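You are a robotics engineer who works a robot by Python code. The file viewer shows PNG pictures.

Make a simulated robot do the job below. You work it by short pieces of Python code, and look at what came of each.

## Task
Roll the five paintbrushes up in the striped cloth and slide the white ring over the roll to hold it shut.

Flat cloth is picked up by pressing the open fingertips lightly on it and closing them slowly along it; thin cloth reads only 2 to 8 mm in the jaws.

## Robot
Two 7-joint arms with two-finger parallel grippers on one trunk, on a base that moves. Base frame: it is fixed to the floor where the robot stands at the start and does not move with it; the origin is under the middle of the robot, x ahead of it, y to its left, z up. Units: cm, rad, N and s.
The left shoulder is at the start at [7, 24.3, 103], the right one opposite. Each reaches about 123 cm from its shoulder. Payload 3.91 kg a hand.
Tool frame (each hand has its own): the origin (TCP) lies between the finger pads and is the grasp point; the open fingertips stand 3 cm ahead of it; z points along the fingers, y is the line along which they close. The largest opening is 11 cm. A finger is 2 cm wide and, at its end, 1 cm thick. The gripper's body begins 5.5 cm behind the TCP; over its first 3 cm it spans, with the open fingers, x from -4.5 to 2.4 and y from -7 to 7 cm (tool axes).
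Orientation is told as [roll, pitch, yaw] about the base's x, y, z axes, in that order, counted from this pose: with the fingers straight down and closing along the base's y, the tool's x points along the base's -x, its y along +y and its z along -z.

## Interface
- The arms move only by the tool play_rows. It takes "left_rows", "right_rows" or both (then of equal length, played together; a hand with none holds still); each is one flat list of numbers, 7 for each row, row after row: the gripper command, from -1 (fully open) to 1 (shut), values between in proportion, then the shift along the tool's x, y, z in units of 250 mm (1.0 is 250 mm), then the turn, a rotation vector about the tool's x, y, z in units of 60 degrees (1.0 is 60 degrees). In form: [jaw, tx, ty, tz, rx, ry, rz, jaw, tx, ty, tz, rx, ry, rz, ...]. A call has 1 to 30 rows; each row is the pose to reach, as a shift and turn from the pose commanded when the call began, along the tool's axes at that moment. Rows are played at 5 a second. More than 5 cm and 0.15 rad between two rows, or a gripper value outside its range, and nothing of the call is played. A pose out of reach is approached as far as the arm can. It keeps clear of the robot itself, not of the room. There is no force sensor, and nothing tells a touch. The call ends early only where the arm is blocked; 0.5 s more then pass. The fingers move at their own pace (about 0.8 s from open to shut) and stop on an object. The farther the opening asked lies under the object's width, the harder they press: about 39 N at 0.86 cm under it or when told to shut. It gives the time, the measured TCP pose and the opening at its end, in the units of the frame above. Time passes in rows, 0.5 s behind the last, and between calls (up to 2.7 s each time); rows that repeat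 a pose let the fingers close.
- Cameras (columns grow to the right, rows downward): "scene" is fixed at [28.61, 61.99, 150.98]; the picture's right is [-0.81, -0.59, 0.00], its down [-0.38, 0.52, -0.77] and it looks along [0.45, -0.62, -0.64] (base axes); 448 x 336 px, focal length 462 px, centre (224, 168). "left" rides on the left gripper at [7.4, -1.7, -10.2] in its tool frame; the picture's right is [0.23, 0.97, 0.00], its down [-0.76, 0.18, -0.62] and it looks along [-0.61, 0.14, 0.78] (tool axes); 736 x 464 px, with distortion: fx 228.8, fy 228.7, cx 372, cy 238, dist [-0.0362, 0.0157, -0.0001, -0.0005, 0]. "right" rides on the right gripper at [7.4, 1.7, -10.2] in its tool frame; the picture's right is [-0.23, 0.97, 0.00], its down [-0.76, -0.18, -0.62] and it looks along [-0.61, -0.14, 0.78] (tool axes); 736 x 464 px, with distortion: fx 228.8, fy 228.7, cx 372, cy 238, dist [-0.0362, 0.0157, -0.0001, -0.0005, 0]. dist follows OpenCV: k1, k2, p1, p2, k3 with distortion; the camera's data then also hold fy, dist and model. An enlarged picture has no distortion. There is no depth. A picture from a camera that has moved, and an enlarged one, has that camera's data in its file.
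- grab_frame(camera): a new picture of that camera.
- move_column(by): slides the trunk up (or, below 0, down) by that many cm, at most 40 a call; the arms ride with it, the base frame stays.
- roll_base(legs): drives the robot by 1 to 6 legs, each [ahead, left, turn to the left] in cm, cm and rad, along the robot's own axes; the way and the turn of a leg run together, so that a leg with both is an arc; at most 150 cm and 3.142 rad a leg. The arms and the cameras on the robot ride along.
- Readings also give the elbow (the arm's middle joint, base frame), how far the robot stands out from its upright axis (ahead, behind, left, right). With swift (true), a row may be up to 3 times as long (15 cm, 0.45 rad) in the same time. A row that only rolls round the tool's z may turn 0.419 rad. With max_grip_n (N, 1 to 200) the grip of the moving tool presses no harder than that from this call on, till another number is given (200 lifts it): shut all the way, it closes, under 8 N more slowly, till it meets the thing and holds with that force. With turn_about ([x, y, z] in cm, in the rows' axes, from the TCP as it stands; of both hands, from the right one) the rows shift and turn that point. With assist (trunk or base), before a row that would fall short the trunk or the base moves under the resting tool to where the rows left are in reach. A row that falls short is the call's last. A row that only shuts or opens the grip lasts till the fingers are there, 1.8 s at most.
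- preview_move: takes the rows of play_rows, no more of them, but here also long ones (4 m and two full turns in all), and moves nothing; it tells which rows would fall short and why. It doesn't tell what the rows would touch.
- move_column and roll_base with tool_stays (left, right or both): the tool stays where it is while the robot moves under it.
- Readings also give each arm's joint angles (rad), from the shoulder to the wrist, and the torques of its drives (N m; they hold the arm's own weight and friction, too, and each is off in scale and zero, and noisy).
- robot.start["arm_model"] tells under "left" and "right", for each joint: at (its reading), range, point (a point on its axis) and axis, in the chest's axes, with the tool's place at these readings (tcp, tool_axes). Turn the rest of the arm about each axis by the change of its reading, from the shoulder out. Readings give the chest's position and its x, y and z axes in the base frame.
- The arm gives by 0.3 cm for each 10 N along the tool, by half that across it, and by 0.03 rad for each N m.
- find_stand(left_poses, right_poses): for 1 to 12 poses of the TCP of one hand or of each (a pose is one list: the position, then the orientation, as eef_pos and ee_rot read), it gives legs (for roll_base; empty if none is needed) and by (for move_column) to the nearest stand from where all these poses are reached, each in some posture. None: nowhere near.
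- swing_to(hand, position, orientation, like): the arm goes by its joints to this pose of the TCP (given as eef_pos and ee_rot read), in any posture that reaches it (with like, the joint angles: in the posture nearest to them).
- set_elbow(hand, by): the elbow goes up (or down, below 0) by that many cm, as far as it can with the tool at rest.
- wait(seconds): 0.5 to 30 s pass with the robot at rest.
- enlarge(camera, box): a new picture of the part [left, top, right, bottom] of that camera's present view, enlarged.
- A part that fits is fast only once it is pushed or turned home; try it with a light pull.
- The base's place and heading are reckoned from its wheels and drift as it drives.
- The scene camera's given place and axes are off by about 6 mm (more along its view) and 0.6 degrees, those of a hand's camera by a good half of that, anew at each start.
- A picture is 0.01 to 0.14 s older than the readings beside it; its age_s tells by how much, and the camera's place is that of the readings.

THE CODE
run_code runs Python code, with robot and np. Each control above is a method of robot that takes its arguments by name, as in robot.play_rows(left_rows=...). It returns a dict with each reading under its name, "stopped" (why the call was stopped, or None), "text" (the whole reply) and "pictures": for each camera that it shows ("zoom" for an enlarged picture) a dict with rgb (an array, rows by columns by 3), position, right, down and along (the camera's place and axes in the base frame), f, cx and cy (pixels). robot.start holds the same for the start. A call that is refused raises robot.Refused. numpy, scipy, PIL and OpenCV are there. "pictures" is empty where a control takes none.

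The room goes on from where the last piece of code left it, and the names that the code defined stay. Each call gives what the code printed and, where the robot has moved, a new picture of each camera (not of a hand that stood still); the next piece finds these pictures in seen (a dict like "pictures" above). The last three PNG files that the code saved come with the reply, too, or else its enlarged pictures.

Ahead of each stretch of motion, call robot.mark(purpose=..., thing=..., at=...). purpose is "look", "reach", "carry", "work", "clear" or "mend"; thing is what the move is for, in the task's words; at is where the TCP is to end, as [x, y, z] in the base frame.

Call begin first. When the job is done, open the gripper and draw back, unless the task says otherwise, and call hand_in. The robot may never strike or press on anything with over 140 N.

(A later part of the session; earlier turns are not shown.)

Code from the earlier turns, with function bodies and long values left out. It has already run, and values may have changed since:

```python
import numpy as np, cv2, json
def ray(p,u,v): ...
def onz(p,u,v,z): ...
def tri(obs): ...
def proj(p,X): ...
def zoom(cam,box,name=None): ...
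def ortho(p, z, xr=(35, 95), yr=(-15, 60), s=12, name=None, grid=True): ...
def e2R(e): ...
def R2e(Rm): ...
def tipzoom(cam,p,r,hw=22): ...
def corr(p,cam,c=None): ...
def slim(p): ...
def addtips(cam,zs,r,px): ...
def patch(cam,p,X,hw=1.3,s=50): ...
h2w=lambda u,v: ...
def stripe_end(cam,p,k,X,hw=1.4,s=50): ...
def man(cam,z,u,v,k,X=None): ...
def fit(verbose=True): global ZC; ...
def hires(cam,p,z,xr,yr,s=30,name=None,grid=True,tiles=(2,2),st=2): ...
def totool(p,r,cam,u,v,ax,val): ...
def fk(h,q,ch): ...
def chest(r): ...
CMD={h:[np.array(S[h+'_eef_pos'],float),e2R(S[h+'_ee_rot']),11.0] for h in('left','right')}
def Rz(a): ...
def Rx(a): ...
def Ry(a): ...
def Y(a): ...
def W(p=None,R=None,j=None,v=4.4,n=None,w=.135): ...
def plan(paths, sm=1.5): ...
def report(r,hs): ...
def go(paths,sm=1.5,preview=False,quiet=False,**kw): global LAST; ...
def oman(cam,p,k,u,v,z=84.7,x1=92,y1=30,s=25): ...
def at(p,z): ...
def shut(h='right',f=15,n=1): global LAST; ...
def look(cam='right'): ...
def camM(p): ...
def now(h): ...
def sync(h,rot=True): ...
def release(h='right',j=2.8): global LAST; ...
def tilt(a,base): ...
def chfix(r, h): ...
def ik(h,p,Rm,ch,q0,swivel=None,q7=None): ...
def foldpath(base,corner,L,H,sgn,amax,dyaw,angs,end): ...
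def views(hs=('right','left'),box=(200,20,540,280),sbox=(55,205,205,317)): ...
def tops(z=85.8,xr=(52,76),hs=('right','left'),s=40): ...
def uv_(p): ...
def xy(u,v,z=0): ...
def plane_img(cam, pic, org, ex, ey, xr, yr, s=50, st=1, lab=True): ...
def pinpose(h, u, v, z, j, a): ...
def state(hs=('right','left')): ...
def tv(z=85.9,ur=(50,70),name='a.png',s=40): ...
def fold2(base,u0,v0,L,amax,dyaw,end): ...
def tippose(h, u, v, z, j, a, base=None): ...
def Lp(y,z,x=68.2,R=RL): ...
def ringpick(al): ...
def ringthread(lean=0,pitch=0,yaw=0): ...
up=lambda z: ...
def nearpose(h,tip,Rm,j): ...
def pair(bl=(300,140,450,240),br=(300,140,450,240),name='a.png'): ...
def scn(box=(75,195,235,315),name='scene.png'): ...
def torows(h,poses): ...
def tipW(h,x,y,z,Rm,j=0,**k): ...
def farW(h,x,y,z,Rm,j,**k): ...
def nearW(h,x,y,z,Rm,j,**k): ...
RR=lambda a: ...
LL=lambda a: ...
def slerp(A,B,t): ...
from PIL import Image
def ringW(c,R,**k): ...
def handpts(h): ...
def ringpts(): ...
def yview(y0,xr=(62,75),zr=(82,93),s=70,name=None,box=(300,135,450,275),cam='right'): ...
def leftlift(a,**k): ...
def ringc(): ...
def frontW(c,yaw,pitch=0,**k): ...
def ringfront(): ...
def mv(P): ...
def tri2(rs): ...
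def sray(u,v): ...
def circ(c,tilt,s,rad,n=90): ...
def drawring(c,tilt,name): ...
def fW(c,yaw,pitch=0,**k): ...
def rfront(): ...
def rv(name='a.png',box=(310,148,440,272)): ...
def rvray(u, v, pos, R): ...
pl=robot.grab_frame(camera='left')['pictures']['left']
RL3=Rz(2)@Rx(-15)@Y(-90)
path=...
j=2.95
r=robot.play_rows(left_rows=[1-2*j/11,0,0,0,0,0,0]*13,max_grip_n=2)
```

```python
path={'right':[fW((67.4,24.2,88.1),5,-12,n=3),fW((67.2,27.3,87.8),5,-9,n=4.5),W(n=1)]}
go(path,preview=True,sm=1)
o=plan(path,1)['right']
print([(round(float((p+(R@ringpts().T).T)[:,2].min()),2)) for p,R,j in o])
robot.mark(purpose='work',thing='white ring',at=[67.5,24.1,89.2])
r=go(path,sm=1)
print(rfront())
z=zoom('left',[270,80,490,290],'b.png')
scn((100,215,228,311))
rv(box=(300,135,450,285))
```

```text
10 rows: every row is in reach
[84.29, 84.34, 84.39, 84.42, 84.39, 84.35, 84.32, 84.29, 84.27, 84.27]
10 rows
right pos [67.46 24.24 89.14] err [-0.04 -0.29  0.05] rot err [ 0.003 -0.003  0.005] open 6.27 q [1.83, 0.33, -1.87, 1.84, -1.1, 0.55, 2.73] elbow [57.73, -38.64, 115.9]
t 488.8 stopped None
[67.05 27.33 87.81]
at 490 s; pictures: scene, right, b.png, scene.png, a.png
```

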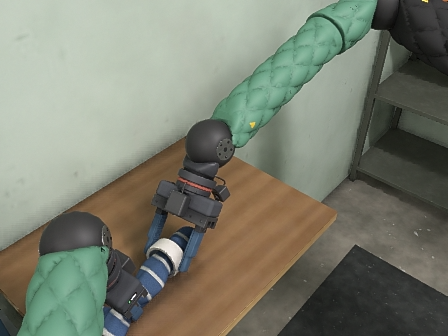

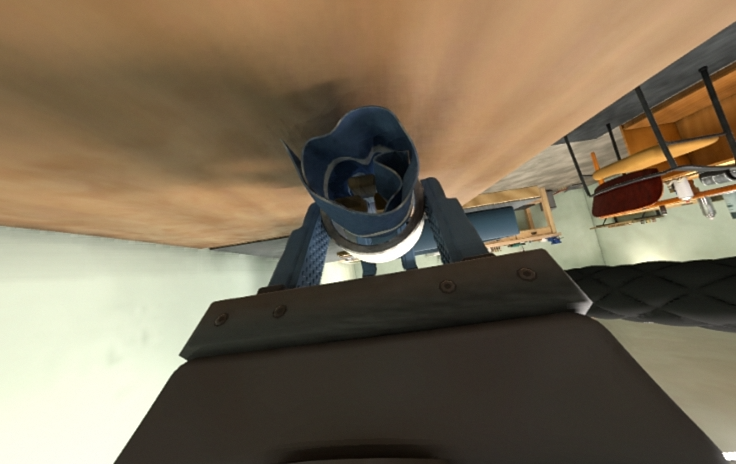

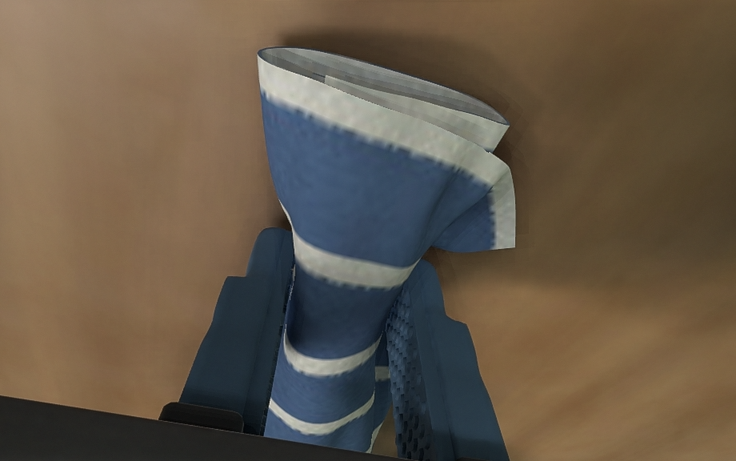

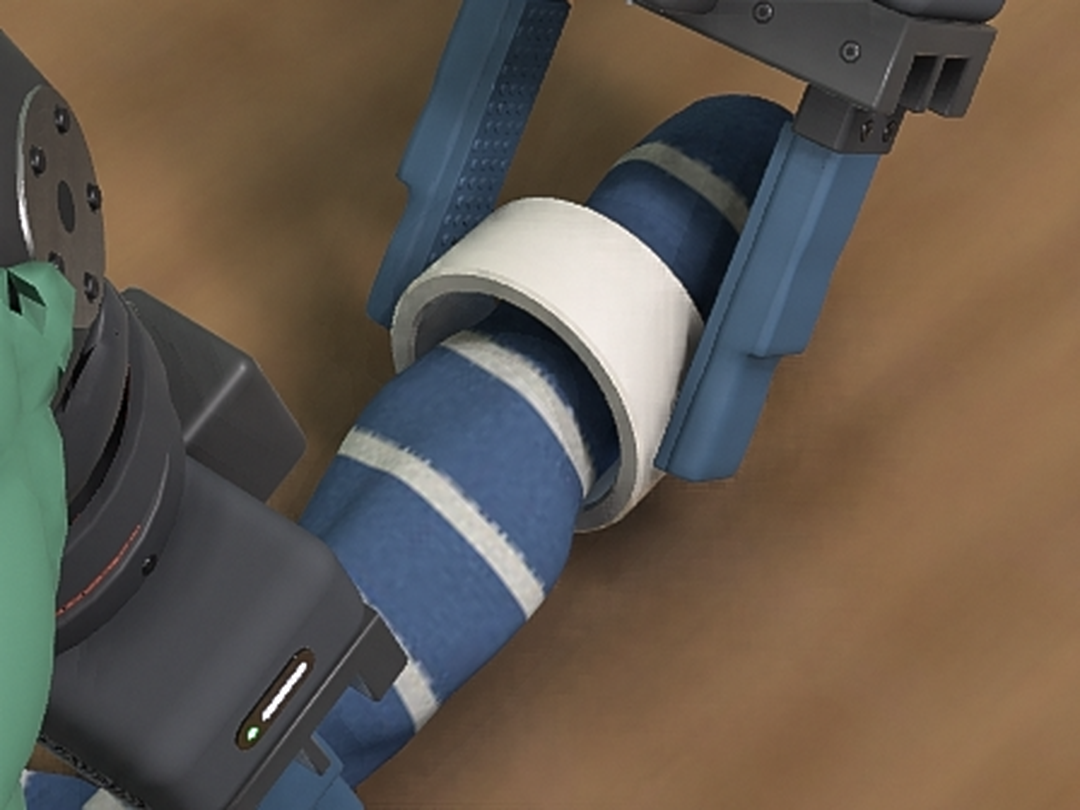

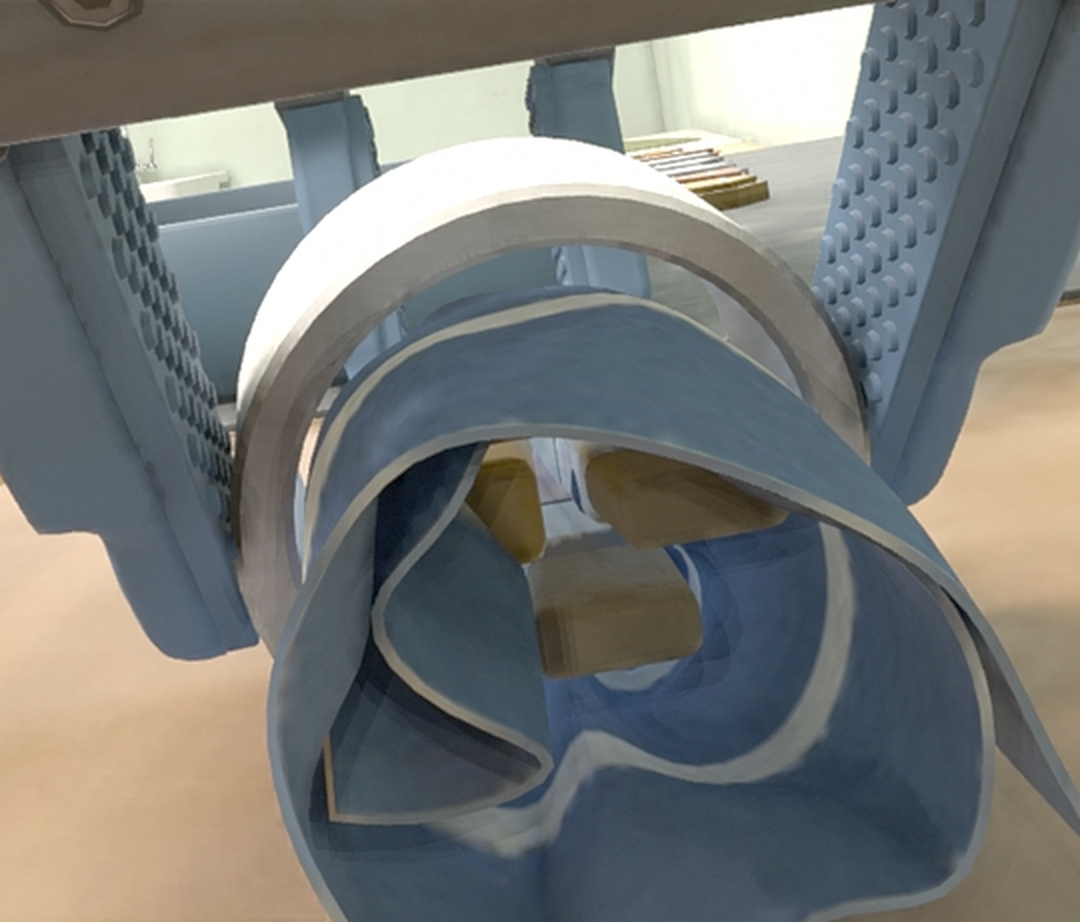

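```python
path={'right':[fW((67.1,29.8,87.65),5,-4,n=3.5),fW((67.0,31.7,87.4),4,-1,n=3),W(n=1)]}
go(path,preview=True,sm=1)
o=plan(path,1)['right']
print([(round(float((p+(R@ringpts().T).T)[:,2].min()),2)) for p,R,j in o])
robot.mark(purpose='work',thing='white ring',at=[67.2,28.8,89.1])
r=go(path,sm=1)
print(rfront())
z=zoom('left',[270,80,490,290],'b.png')
scn((100,215,228,311))
rv(box=(270,70,480,285))
```

```text
9 rows: every row is in reach
[84.28, 84.3, 84.33, 84.36, 84.34, 84.31, 84.29, 84.27, 84.27]
9 rows
right pos [67.17 28.77 89.24] err [-0.06 -0.35  0.12] rot err [ 0.004 -0.003  0.007] open 6.27 q [1.91, 0.2, -1.92, 1.76, -1.1, 0.61, 2.83] elbow [58.02, -31.95, 120.2]
t 494.8 stopped None
[66.86 31.62 87.55]
at 496 s; pictures: scene, right, b.png, scene.png, a.png
```

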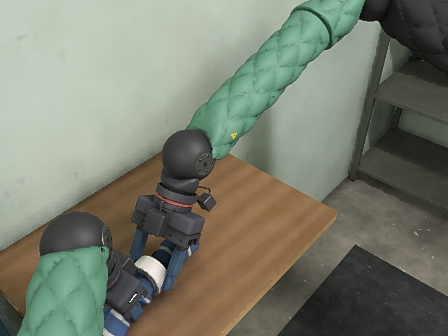

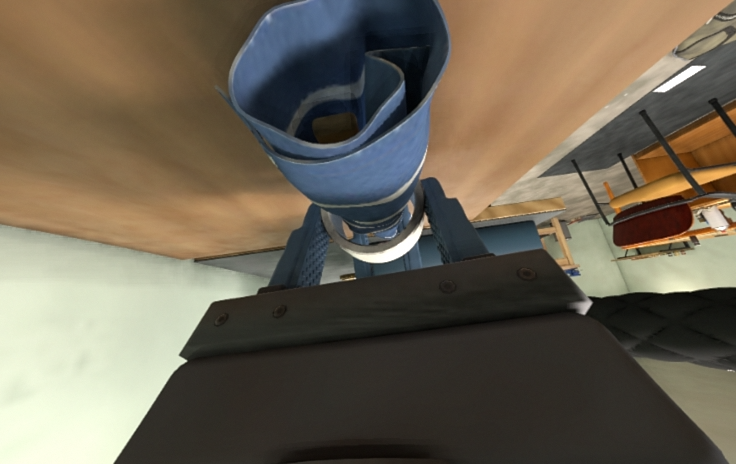

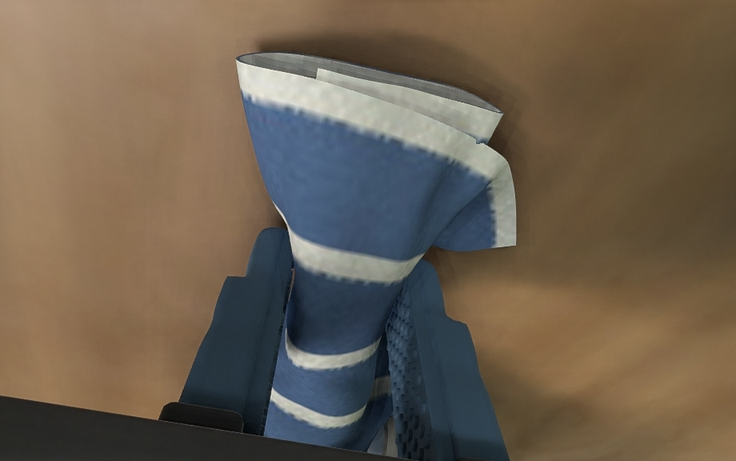

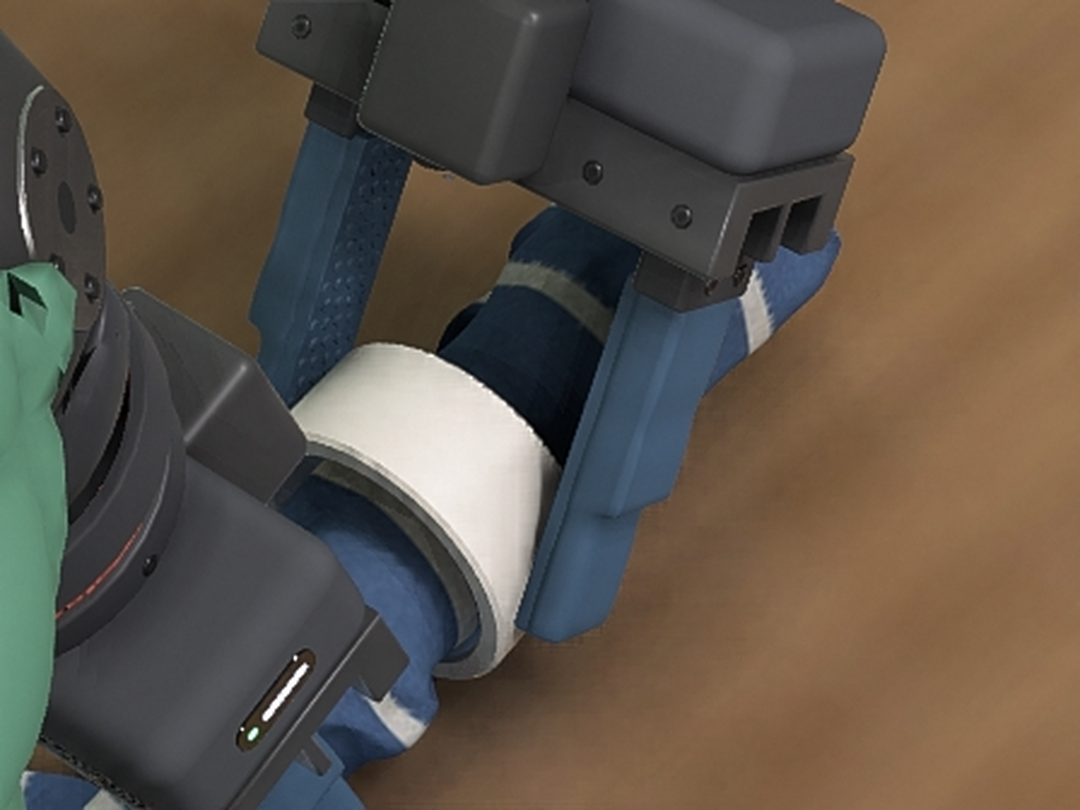

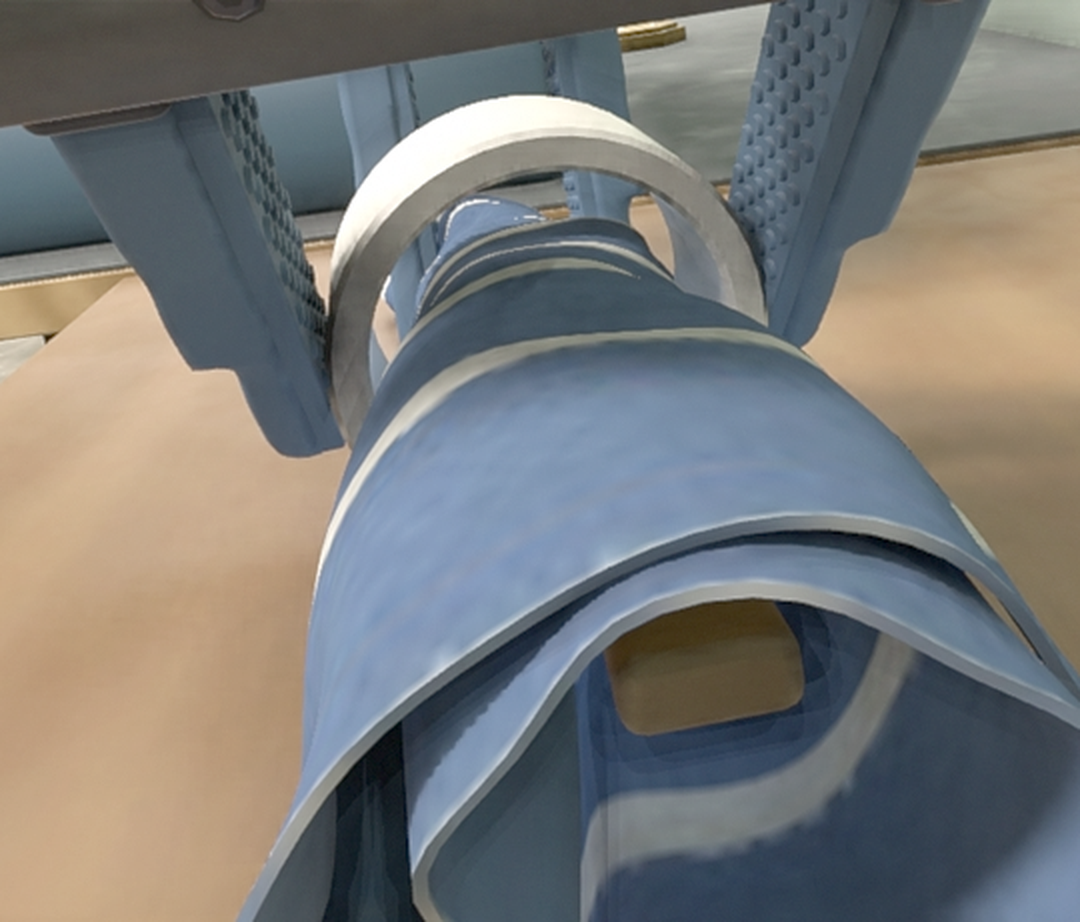

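```python
pL=CMD['left'][0].copy()
path={'left':[W(pL+[0,0,.15],j=4.2,n=2),W(pL+[0,.1,1.0],j=6.2,n=2),W(pL+[0,.6,5],j=7.5,n=2),W([61,38,100],j=8,n=3)]}
go(path,preview=True,sm=1)
robot.mark(purpose='clear',thing='rolled cloth',at=[61,38,100])
r=go(path,sm=1,max_grip_n=20)
robot.mark(purpose='carry',thing='white ring',at=[67.2,28.8,88.95])
r=go({'right':[fW((67.0,31.7,87.15),4,0,n=2),W(n=1)]},sm=1)
print(rfront())
z=zoom('left',[330,60,600,260],'b.png')
scn((100,215,228,311))
rv(box=(270,70,480,285))
```

```text
10 rows: every row is in reach
10 rows
left pos [60.99 37.88 99.92] err [-0.01 -0.12 -0.08] rot err [0.002 0.    0.002] open 7.92 q [1.81, 1.28, -1.52, 2.12, 1.92, -1.58, -0.65] elbow [25.18, 74.91, 108.57]
t 501.2 stopped None
4 rows
right pos [67.01 28.83 89.09] err [-0.22 -0.32  0.17] rot err [ 0.002 -0.003  0.009] open 6.27 q [1.91, 0.19, -1.92, 1.76, -1.1, 0.62, 2.84] elbow [58.14, -30.96, 120.59]
t 502.2 stopped None
[66.95 31.79 87.29]
at 502 s; pictures: scene, left, b.png, scene.png, a.png
```

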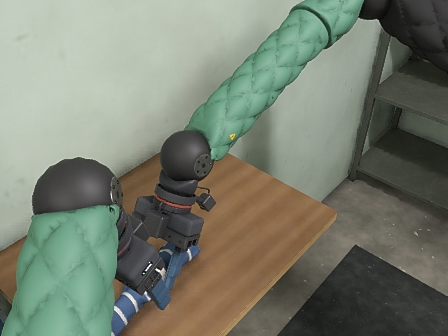

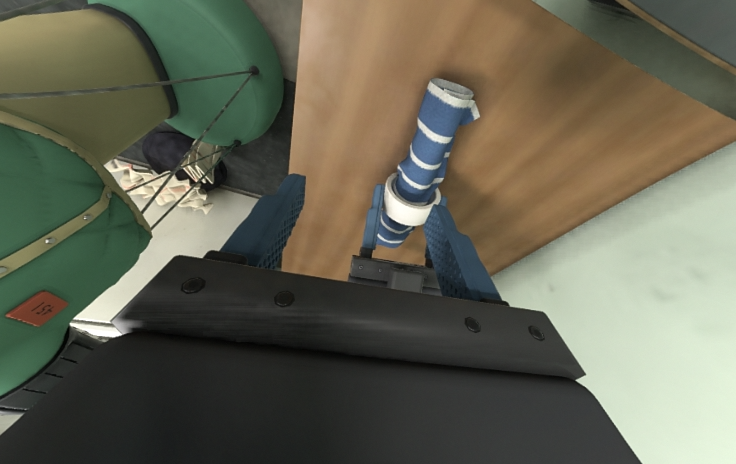

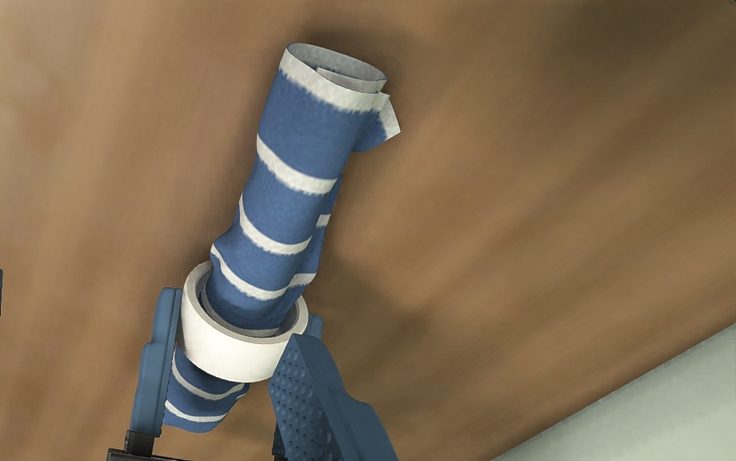

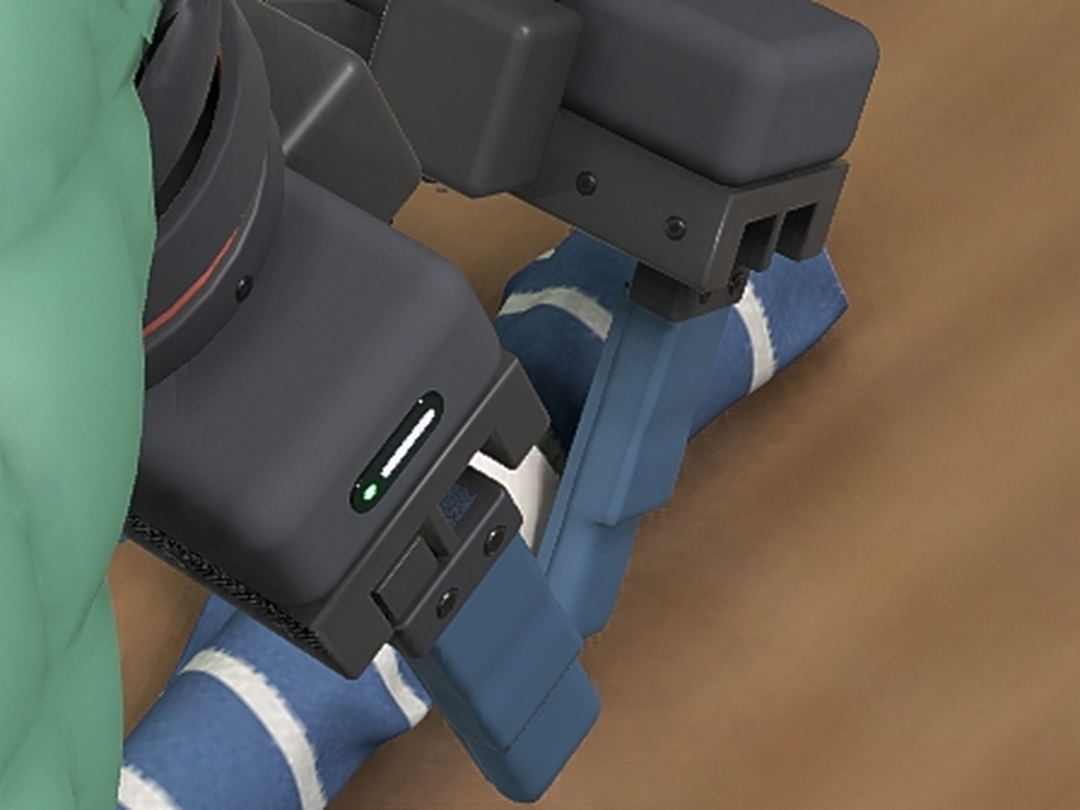

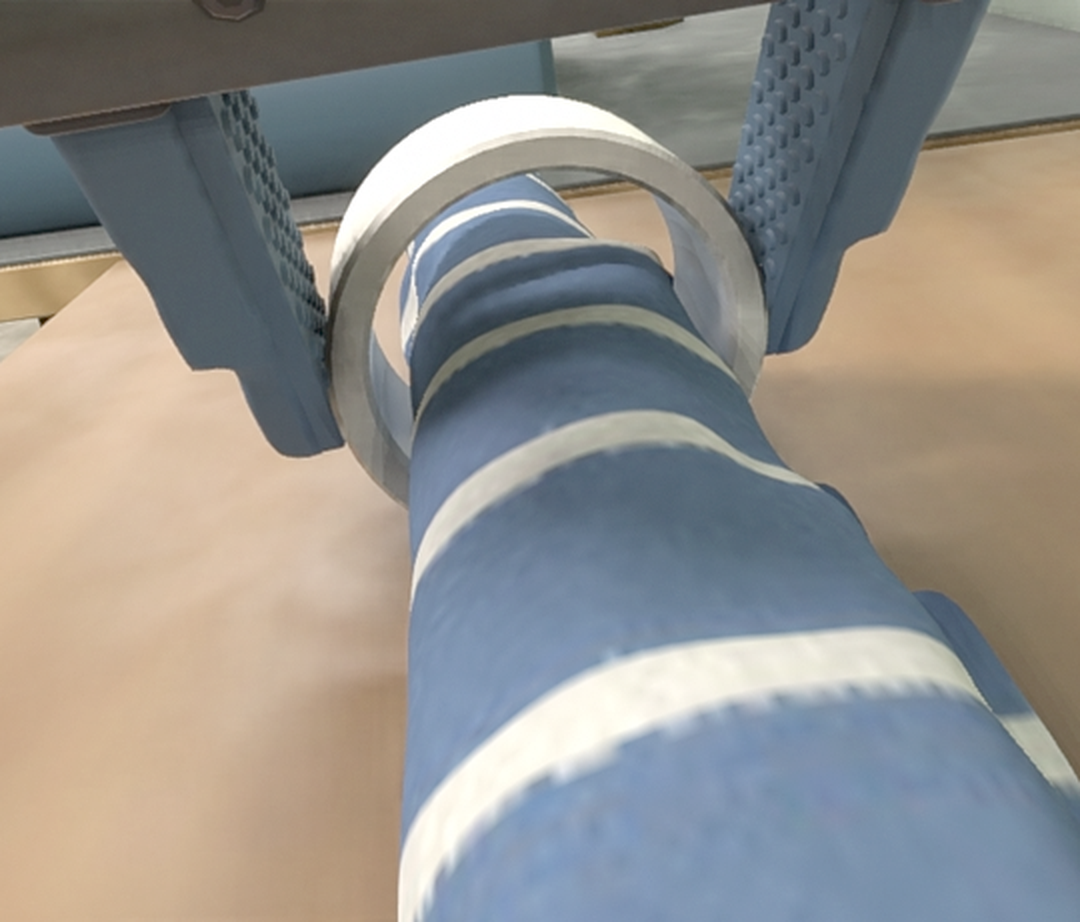

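```python
pR=CMD['right'][0].copy();RRn=CMD['right'][1].copy()
robot.mark(purpose='clear',thing='white ring',at=[64,17,103])
CMD['right'][2]=6.0
path={'right':[W(pR+[0,0,-.1],j=6.7,n=2),W(j=8.6,n=2),W(pR+[0,-2.5,4.5],j=9,n=2),W([64,17,103],Rz(8)@Rx(-10)@RRn,j=9,n=4)]}
go(path,preview=True,sm=1)
r=go(path,sm=1)
z=zoom('left',[330,60,600,260],'b.png')
scn((100,215,228,311))
z=zoom('right',[200,20,560,280],'a.png')
```

```text
11 rows: every row is in reach
11 rows
right pos [ 63.76  16.51 103.01] err [-0.24 -0.49  0.01] rot err [ 0.001 -0.002  0.003] open 9.01 q [2.07, 0.4, -1.81, 1.88, -0.94, 0.99, 2.68] elbow [52.02, -41.75, 127.46]
t 505.5 stopped None
at 506 s; pictures: scene, right, b.png, scene.png, a.png
```

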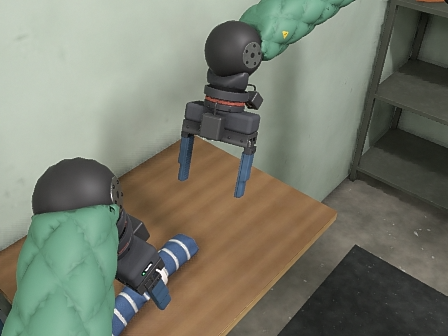

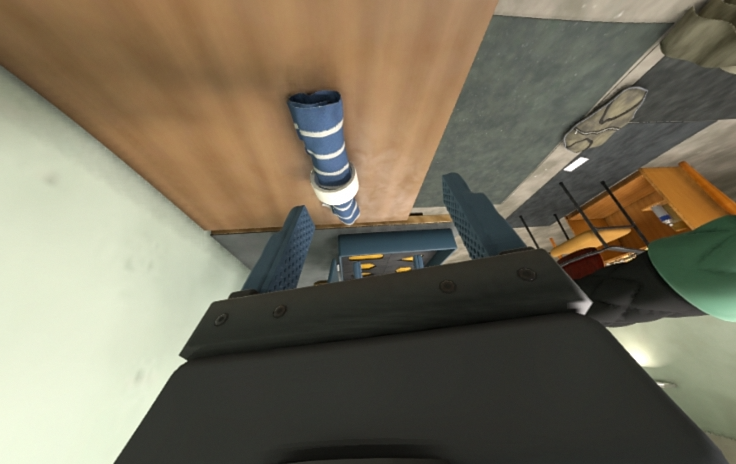

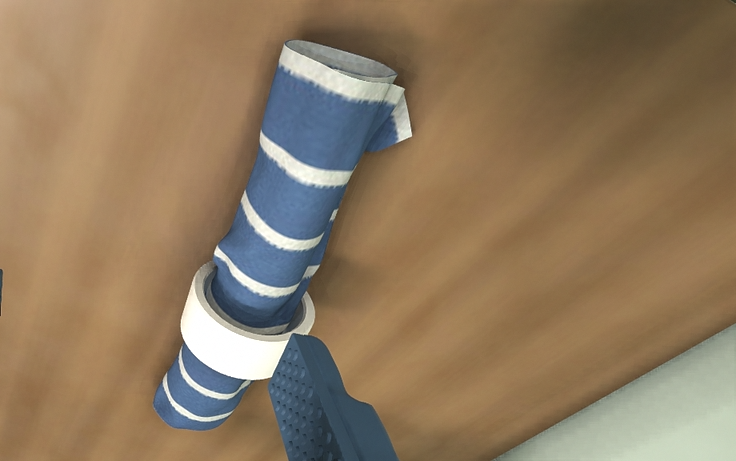

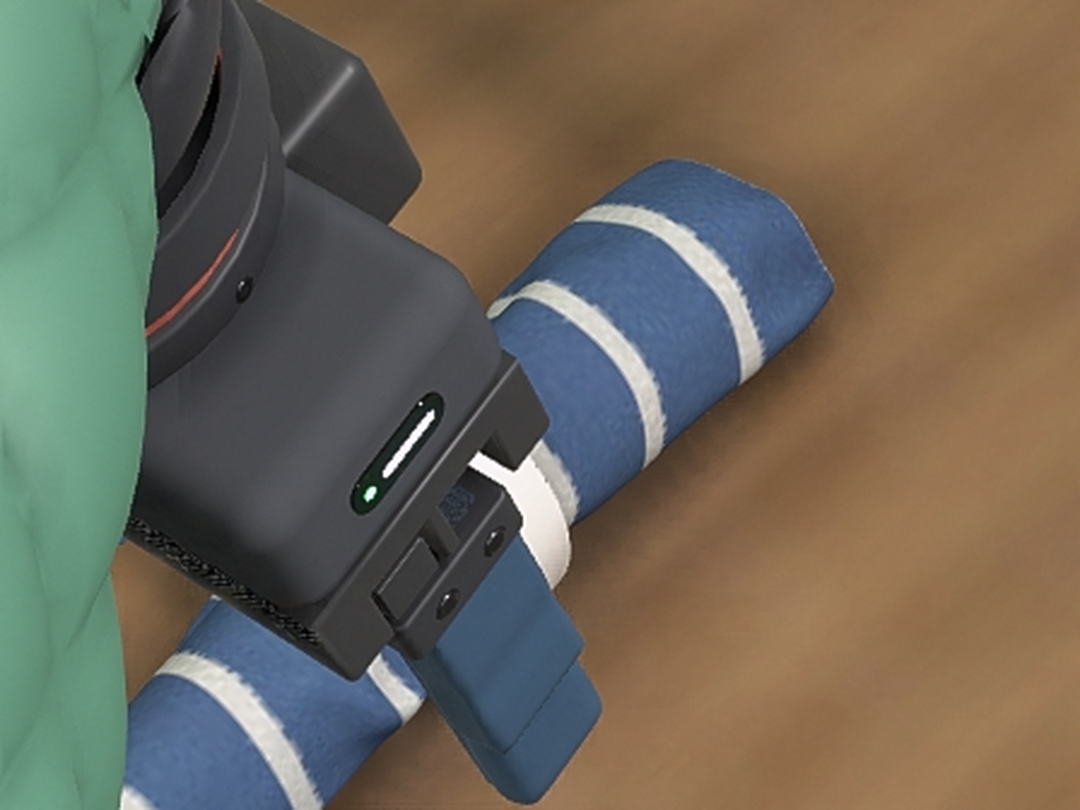

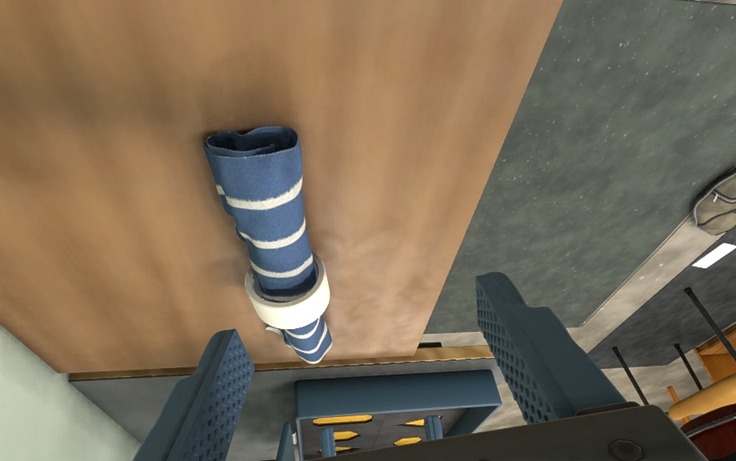

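```python
a0=zoom('right',[260,75,400,235])['rgb']
r=robot.wait(seconds=3)
a1=zoom('right',[260,75,400,235])['rgb']
print('change',np.abs(cv2.GaussianBlur(a0,(0,0),2).astype(int)-cv2.GaussianBlur(a1,(0,0),2).astype(int)).max())
pl=robot.grab_frame(camera='left')['pictures']['left'];pr=robot.grab_frame(camera='right')['pictures']['right']
a=hires('left',pl,86,(60,75),(15,46),s=32,st=2);b=hires('right',pr,86,(60,75),(15,46),s=32,st=2)
Image.fromarray(np.vstack([a,b])).save('a.png')
z1=zoom('right',[280,80,360,135])['rgb'];z2=zoom('left',[410,70,495,130])['rgb']
Image.fromarray(np.vstack([(255*(np.rot90(z1,2)/255.)**.6).astype(np.uint8),(255*(np.rot90(z2,2)/255.)**.8).astype(np.uint8)])).save('b.png')
print(r['left_eef_pos'],r['right_eef_pos'],r['left_opening'],r['right_opening'])
```

```text
change 21
[60.97, 37.86, 99.89] [63.77, 16.52, 103.04] 7.92 9.01
at 509 s; pictures: scene, a.png, b.png
```

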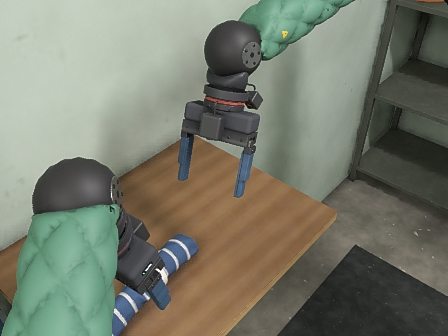

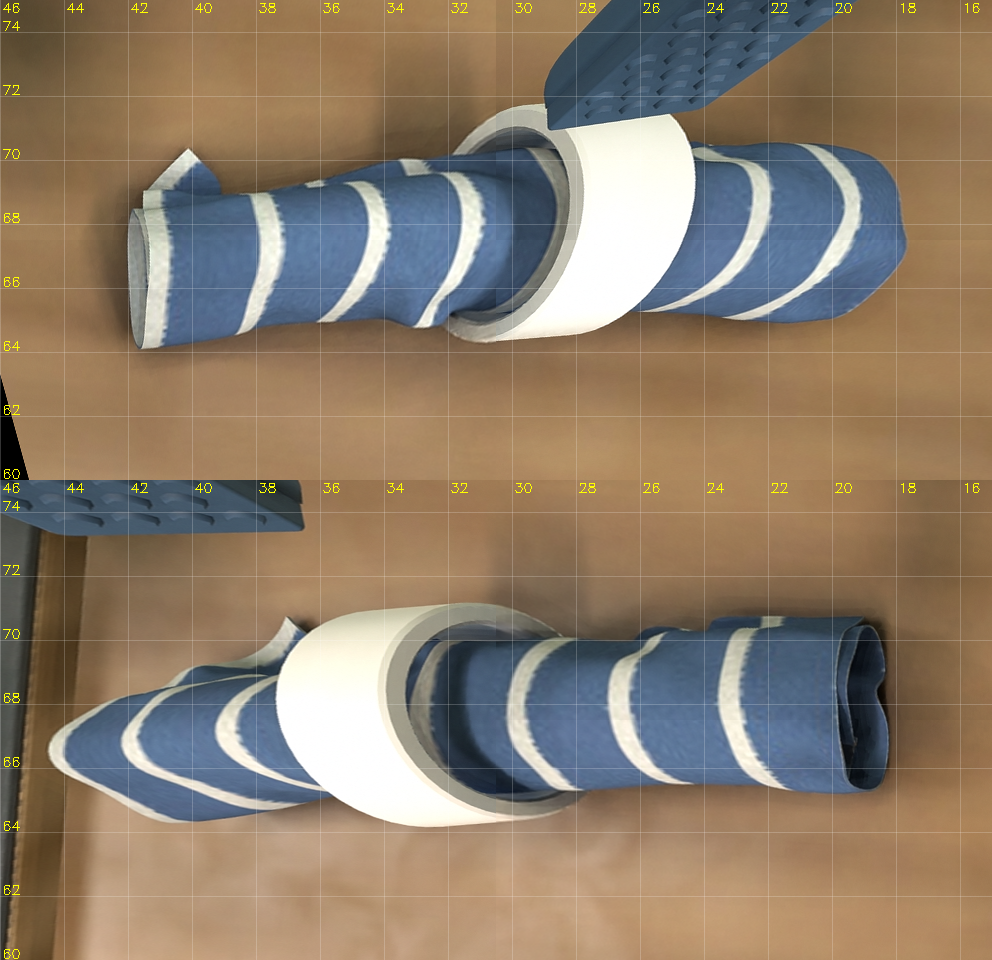

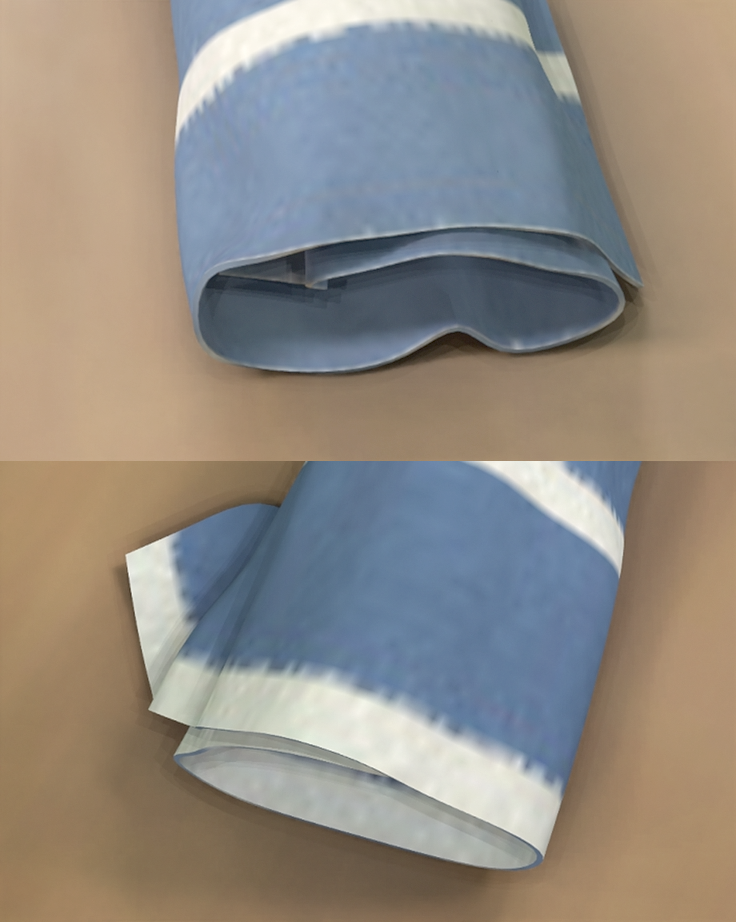

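Request:
hand_in()

```text
Handed in.
```

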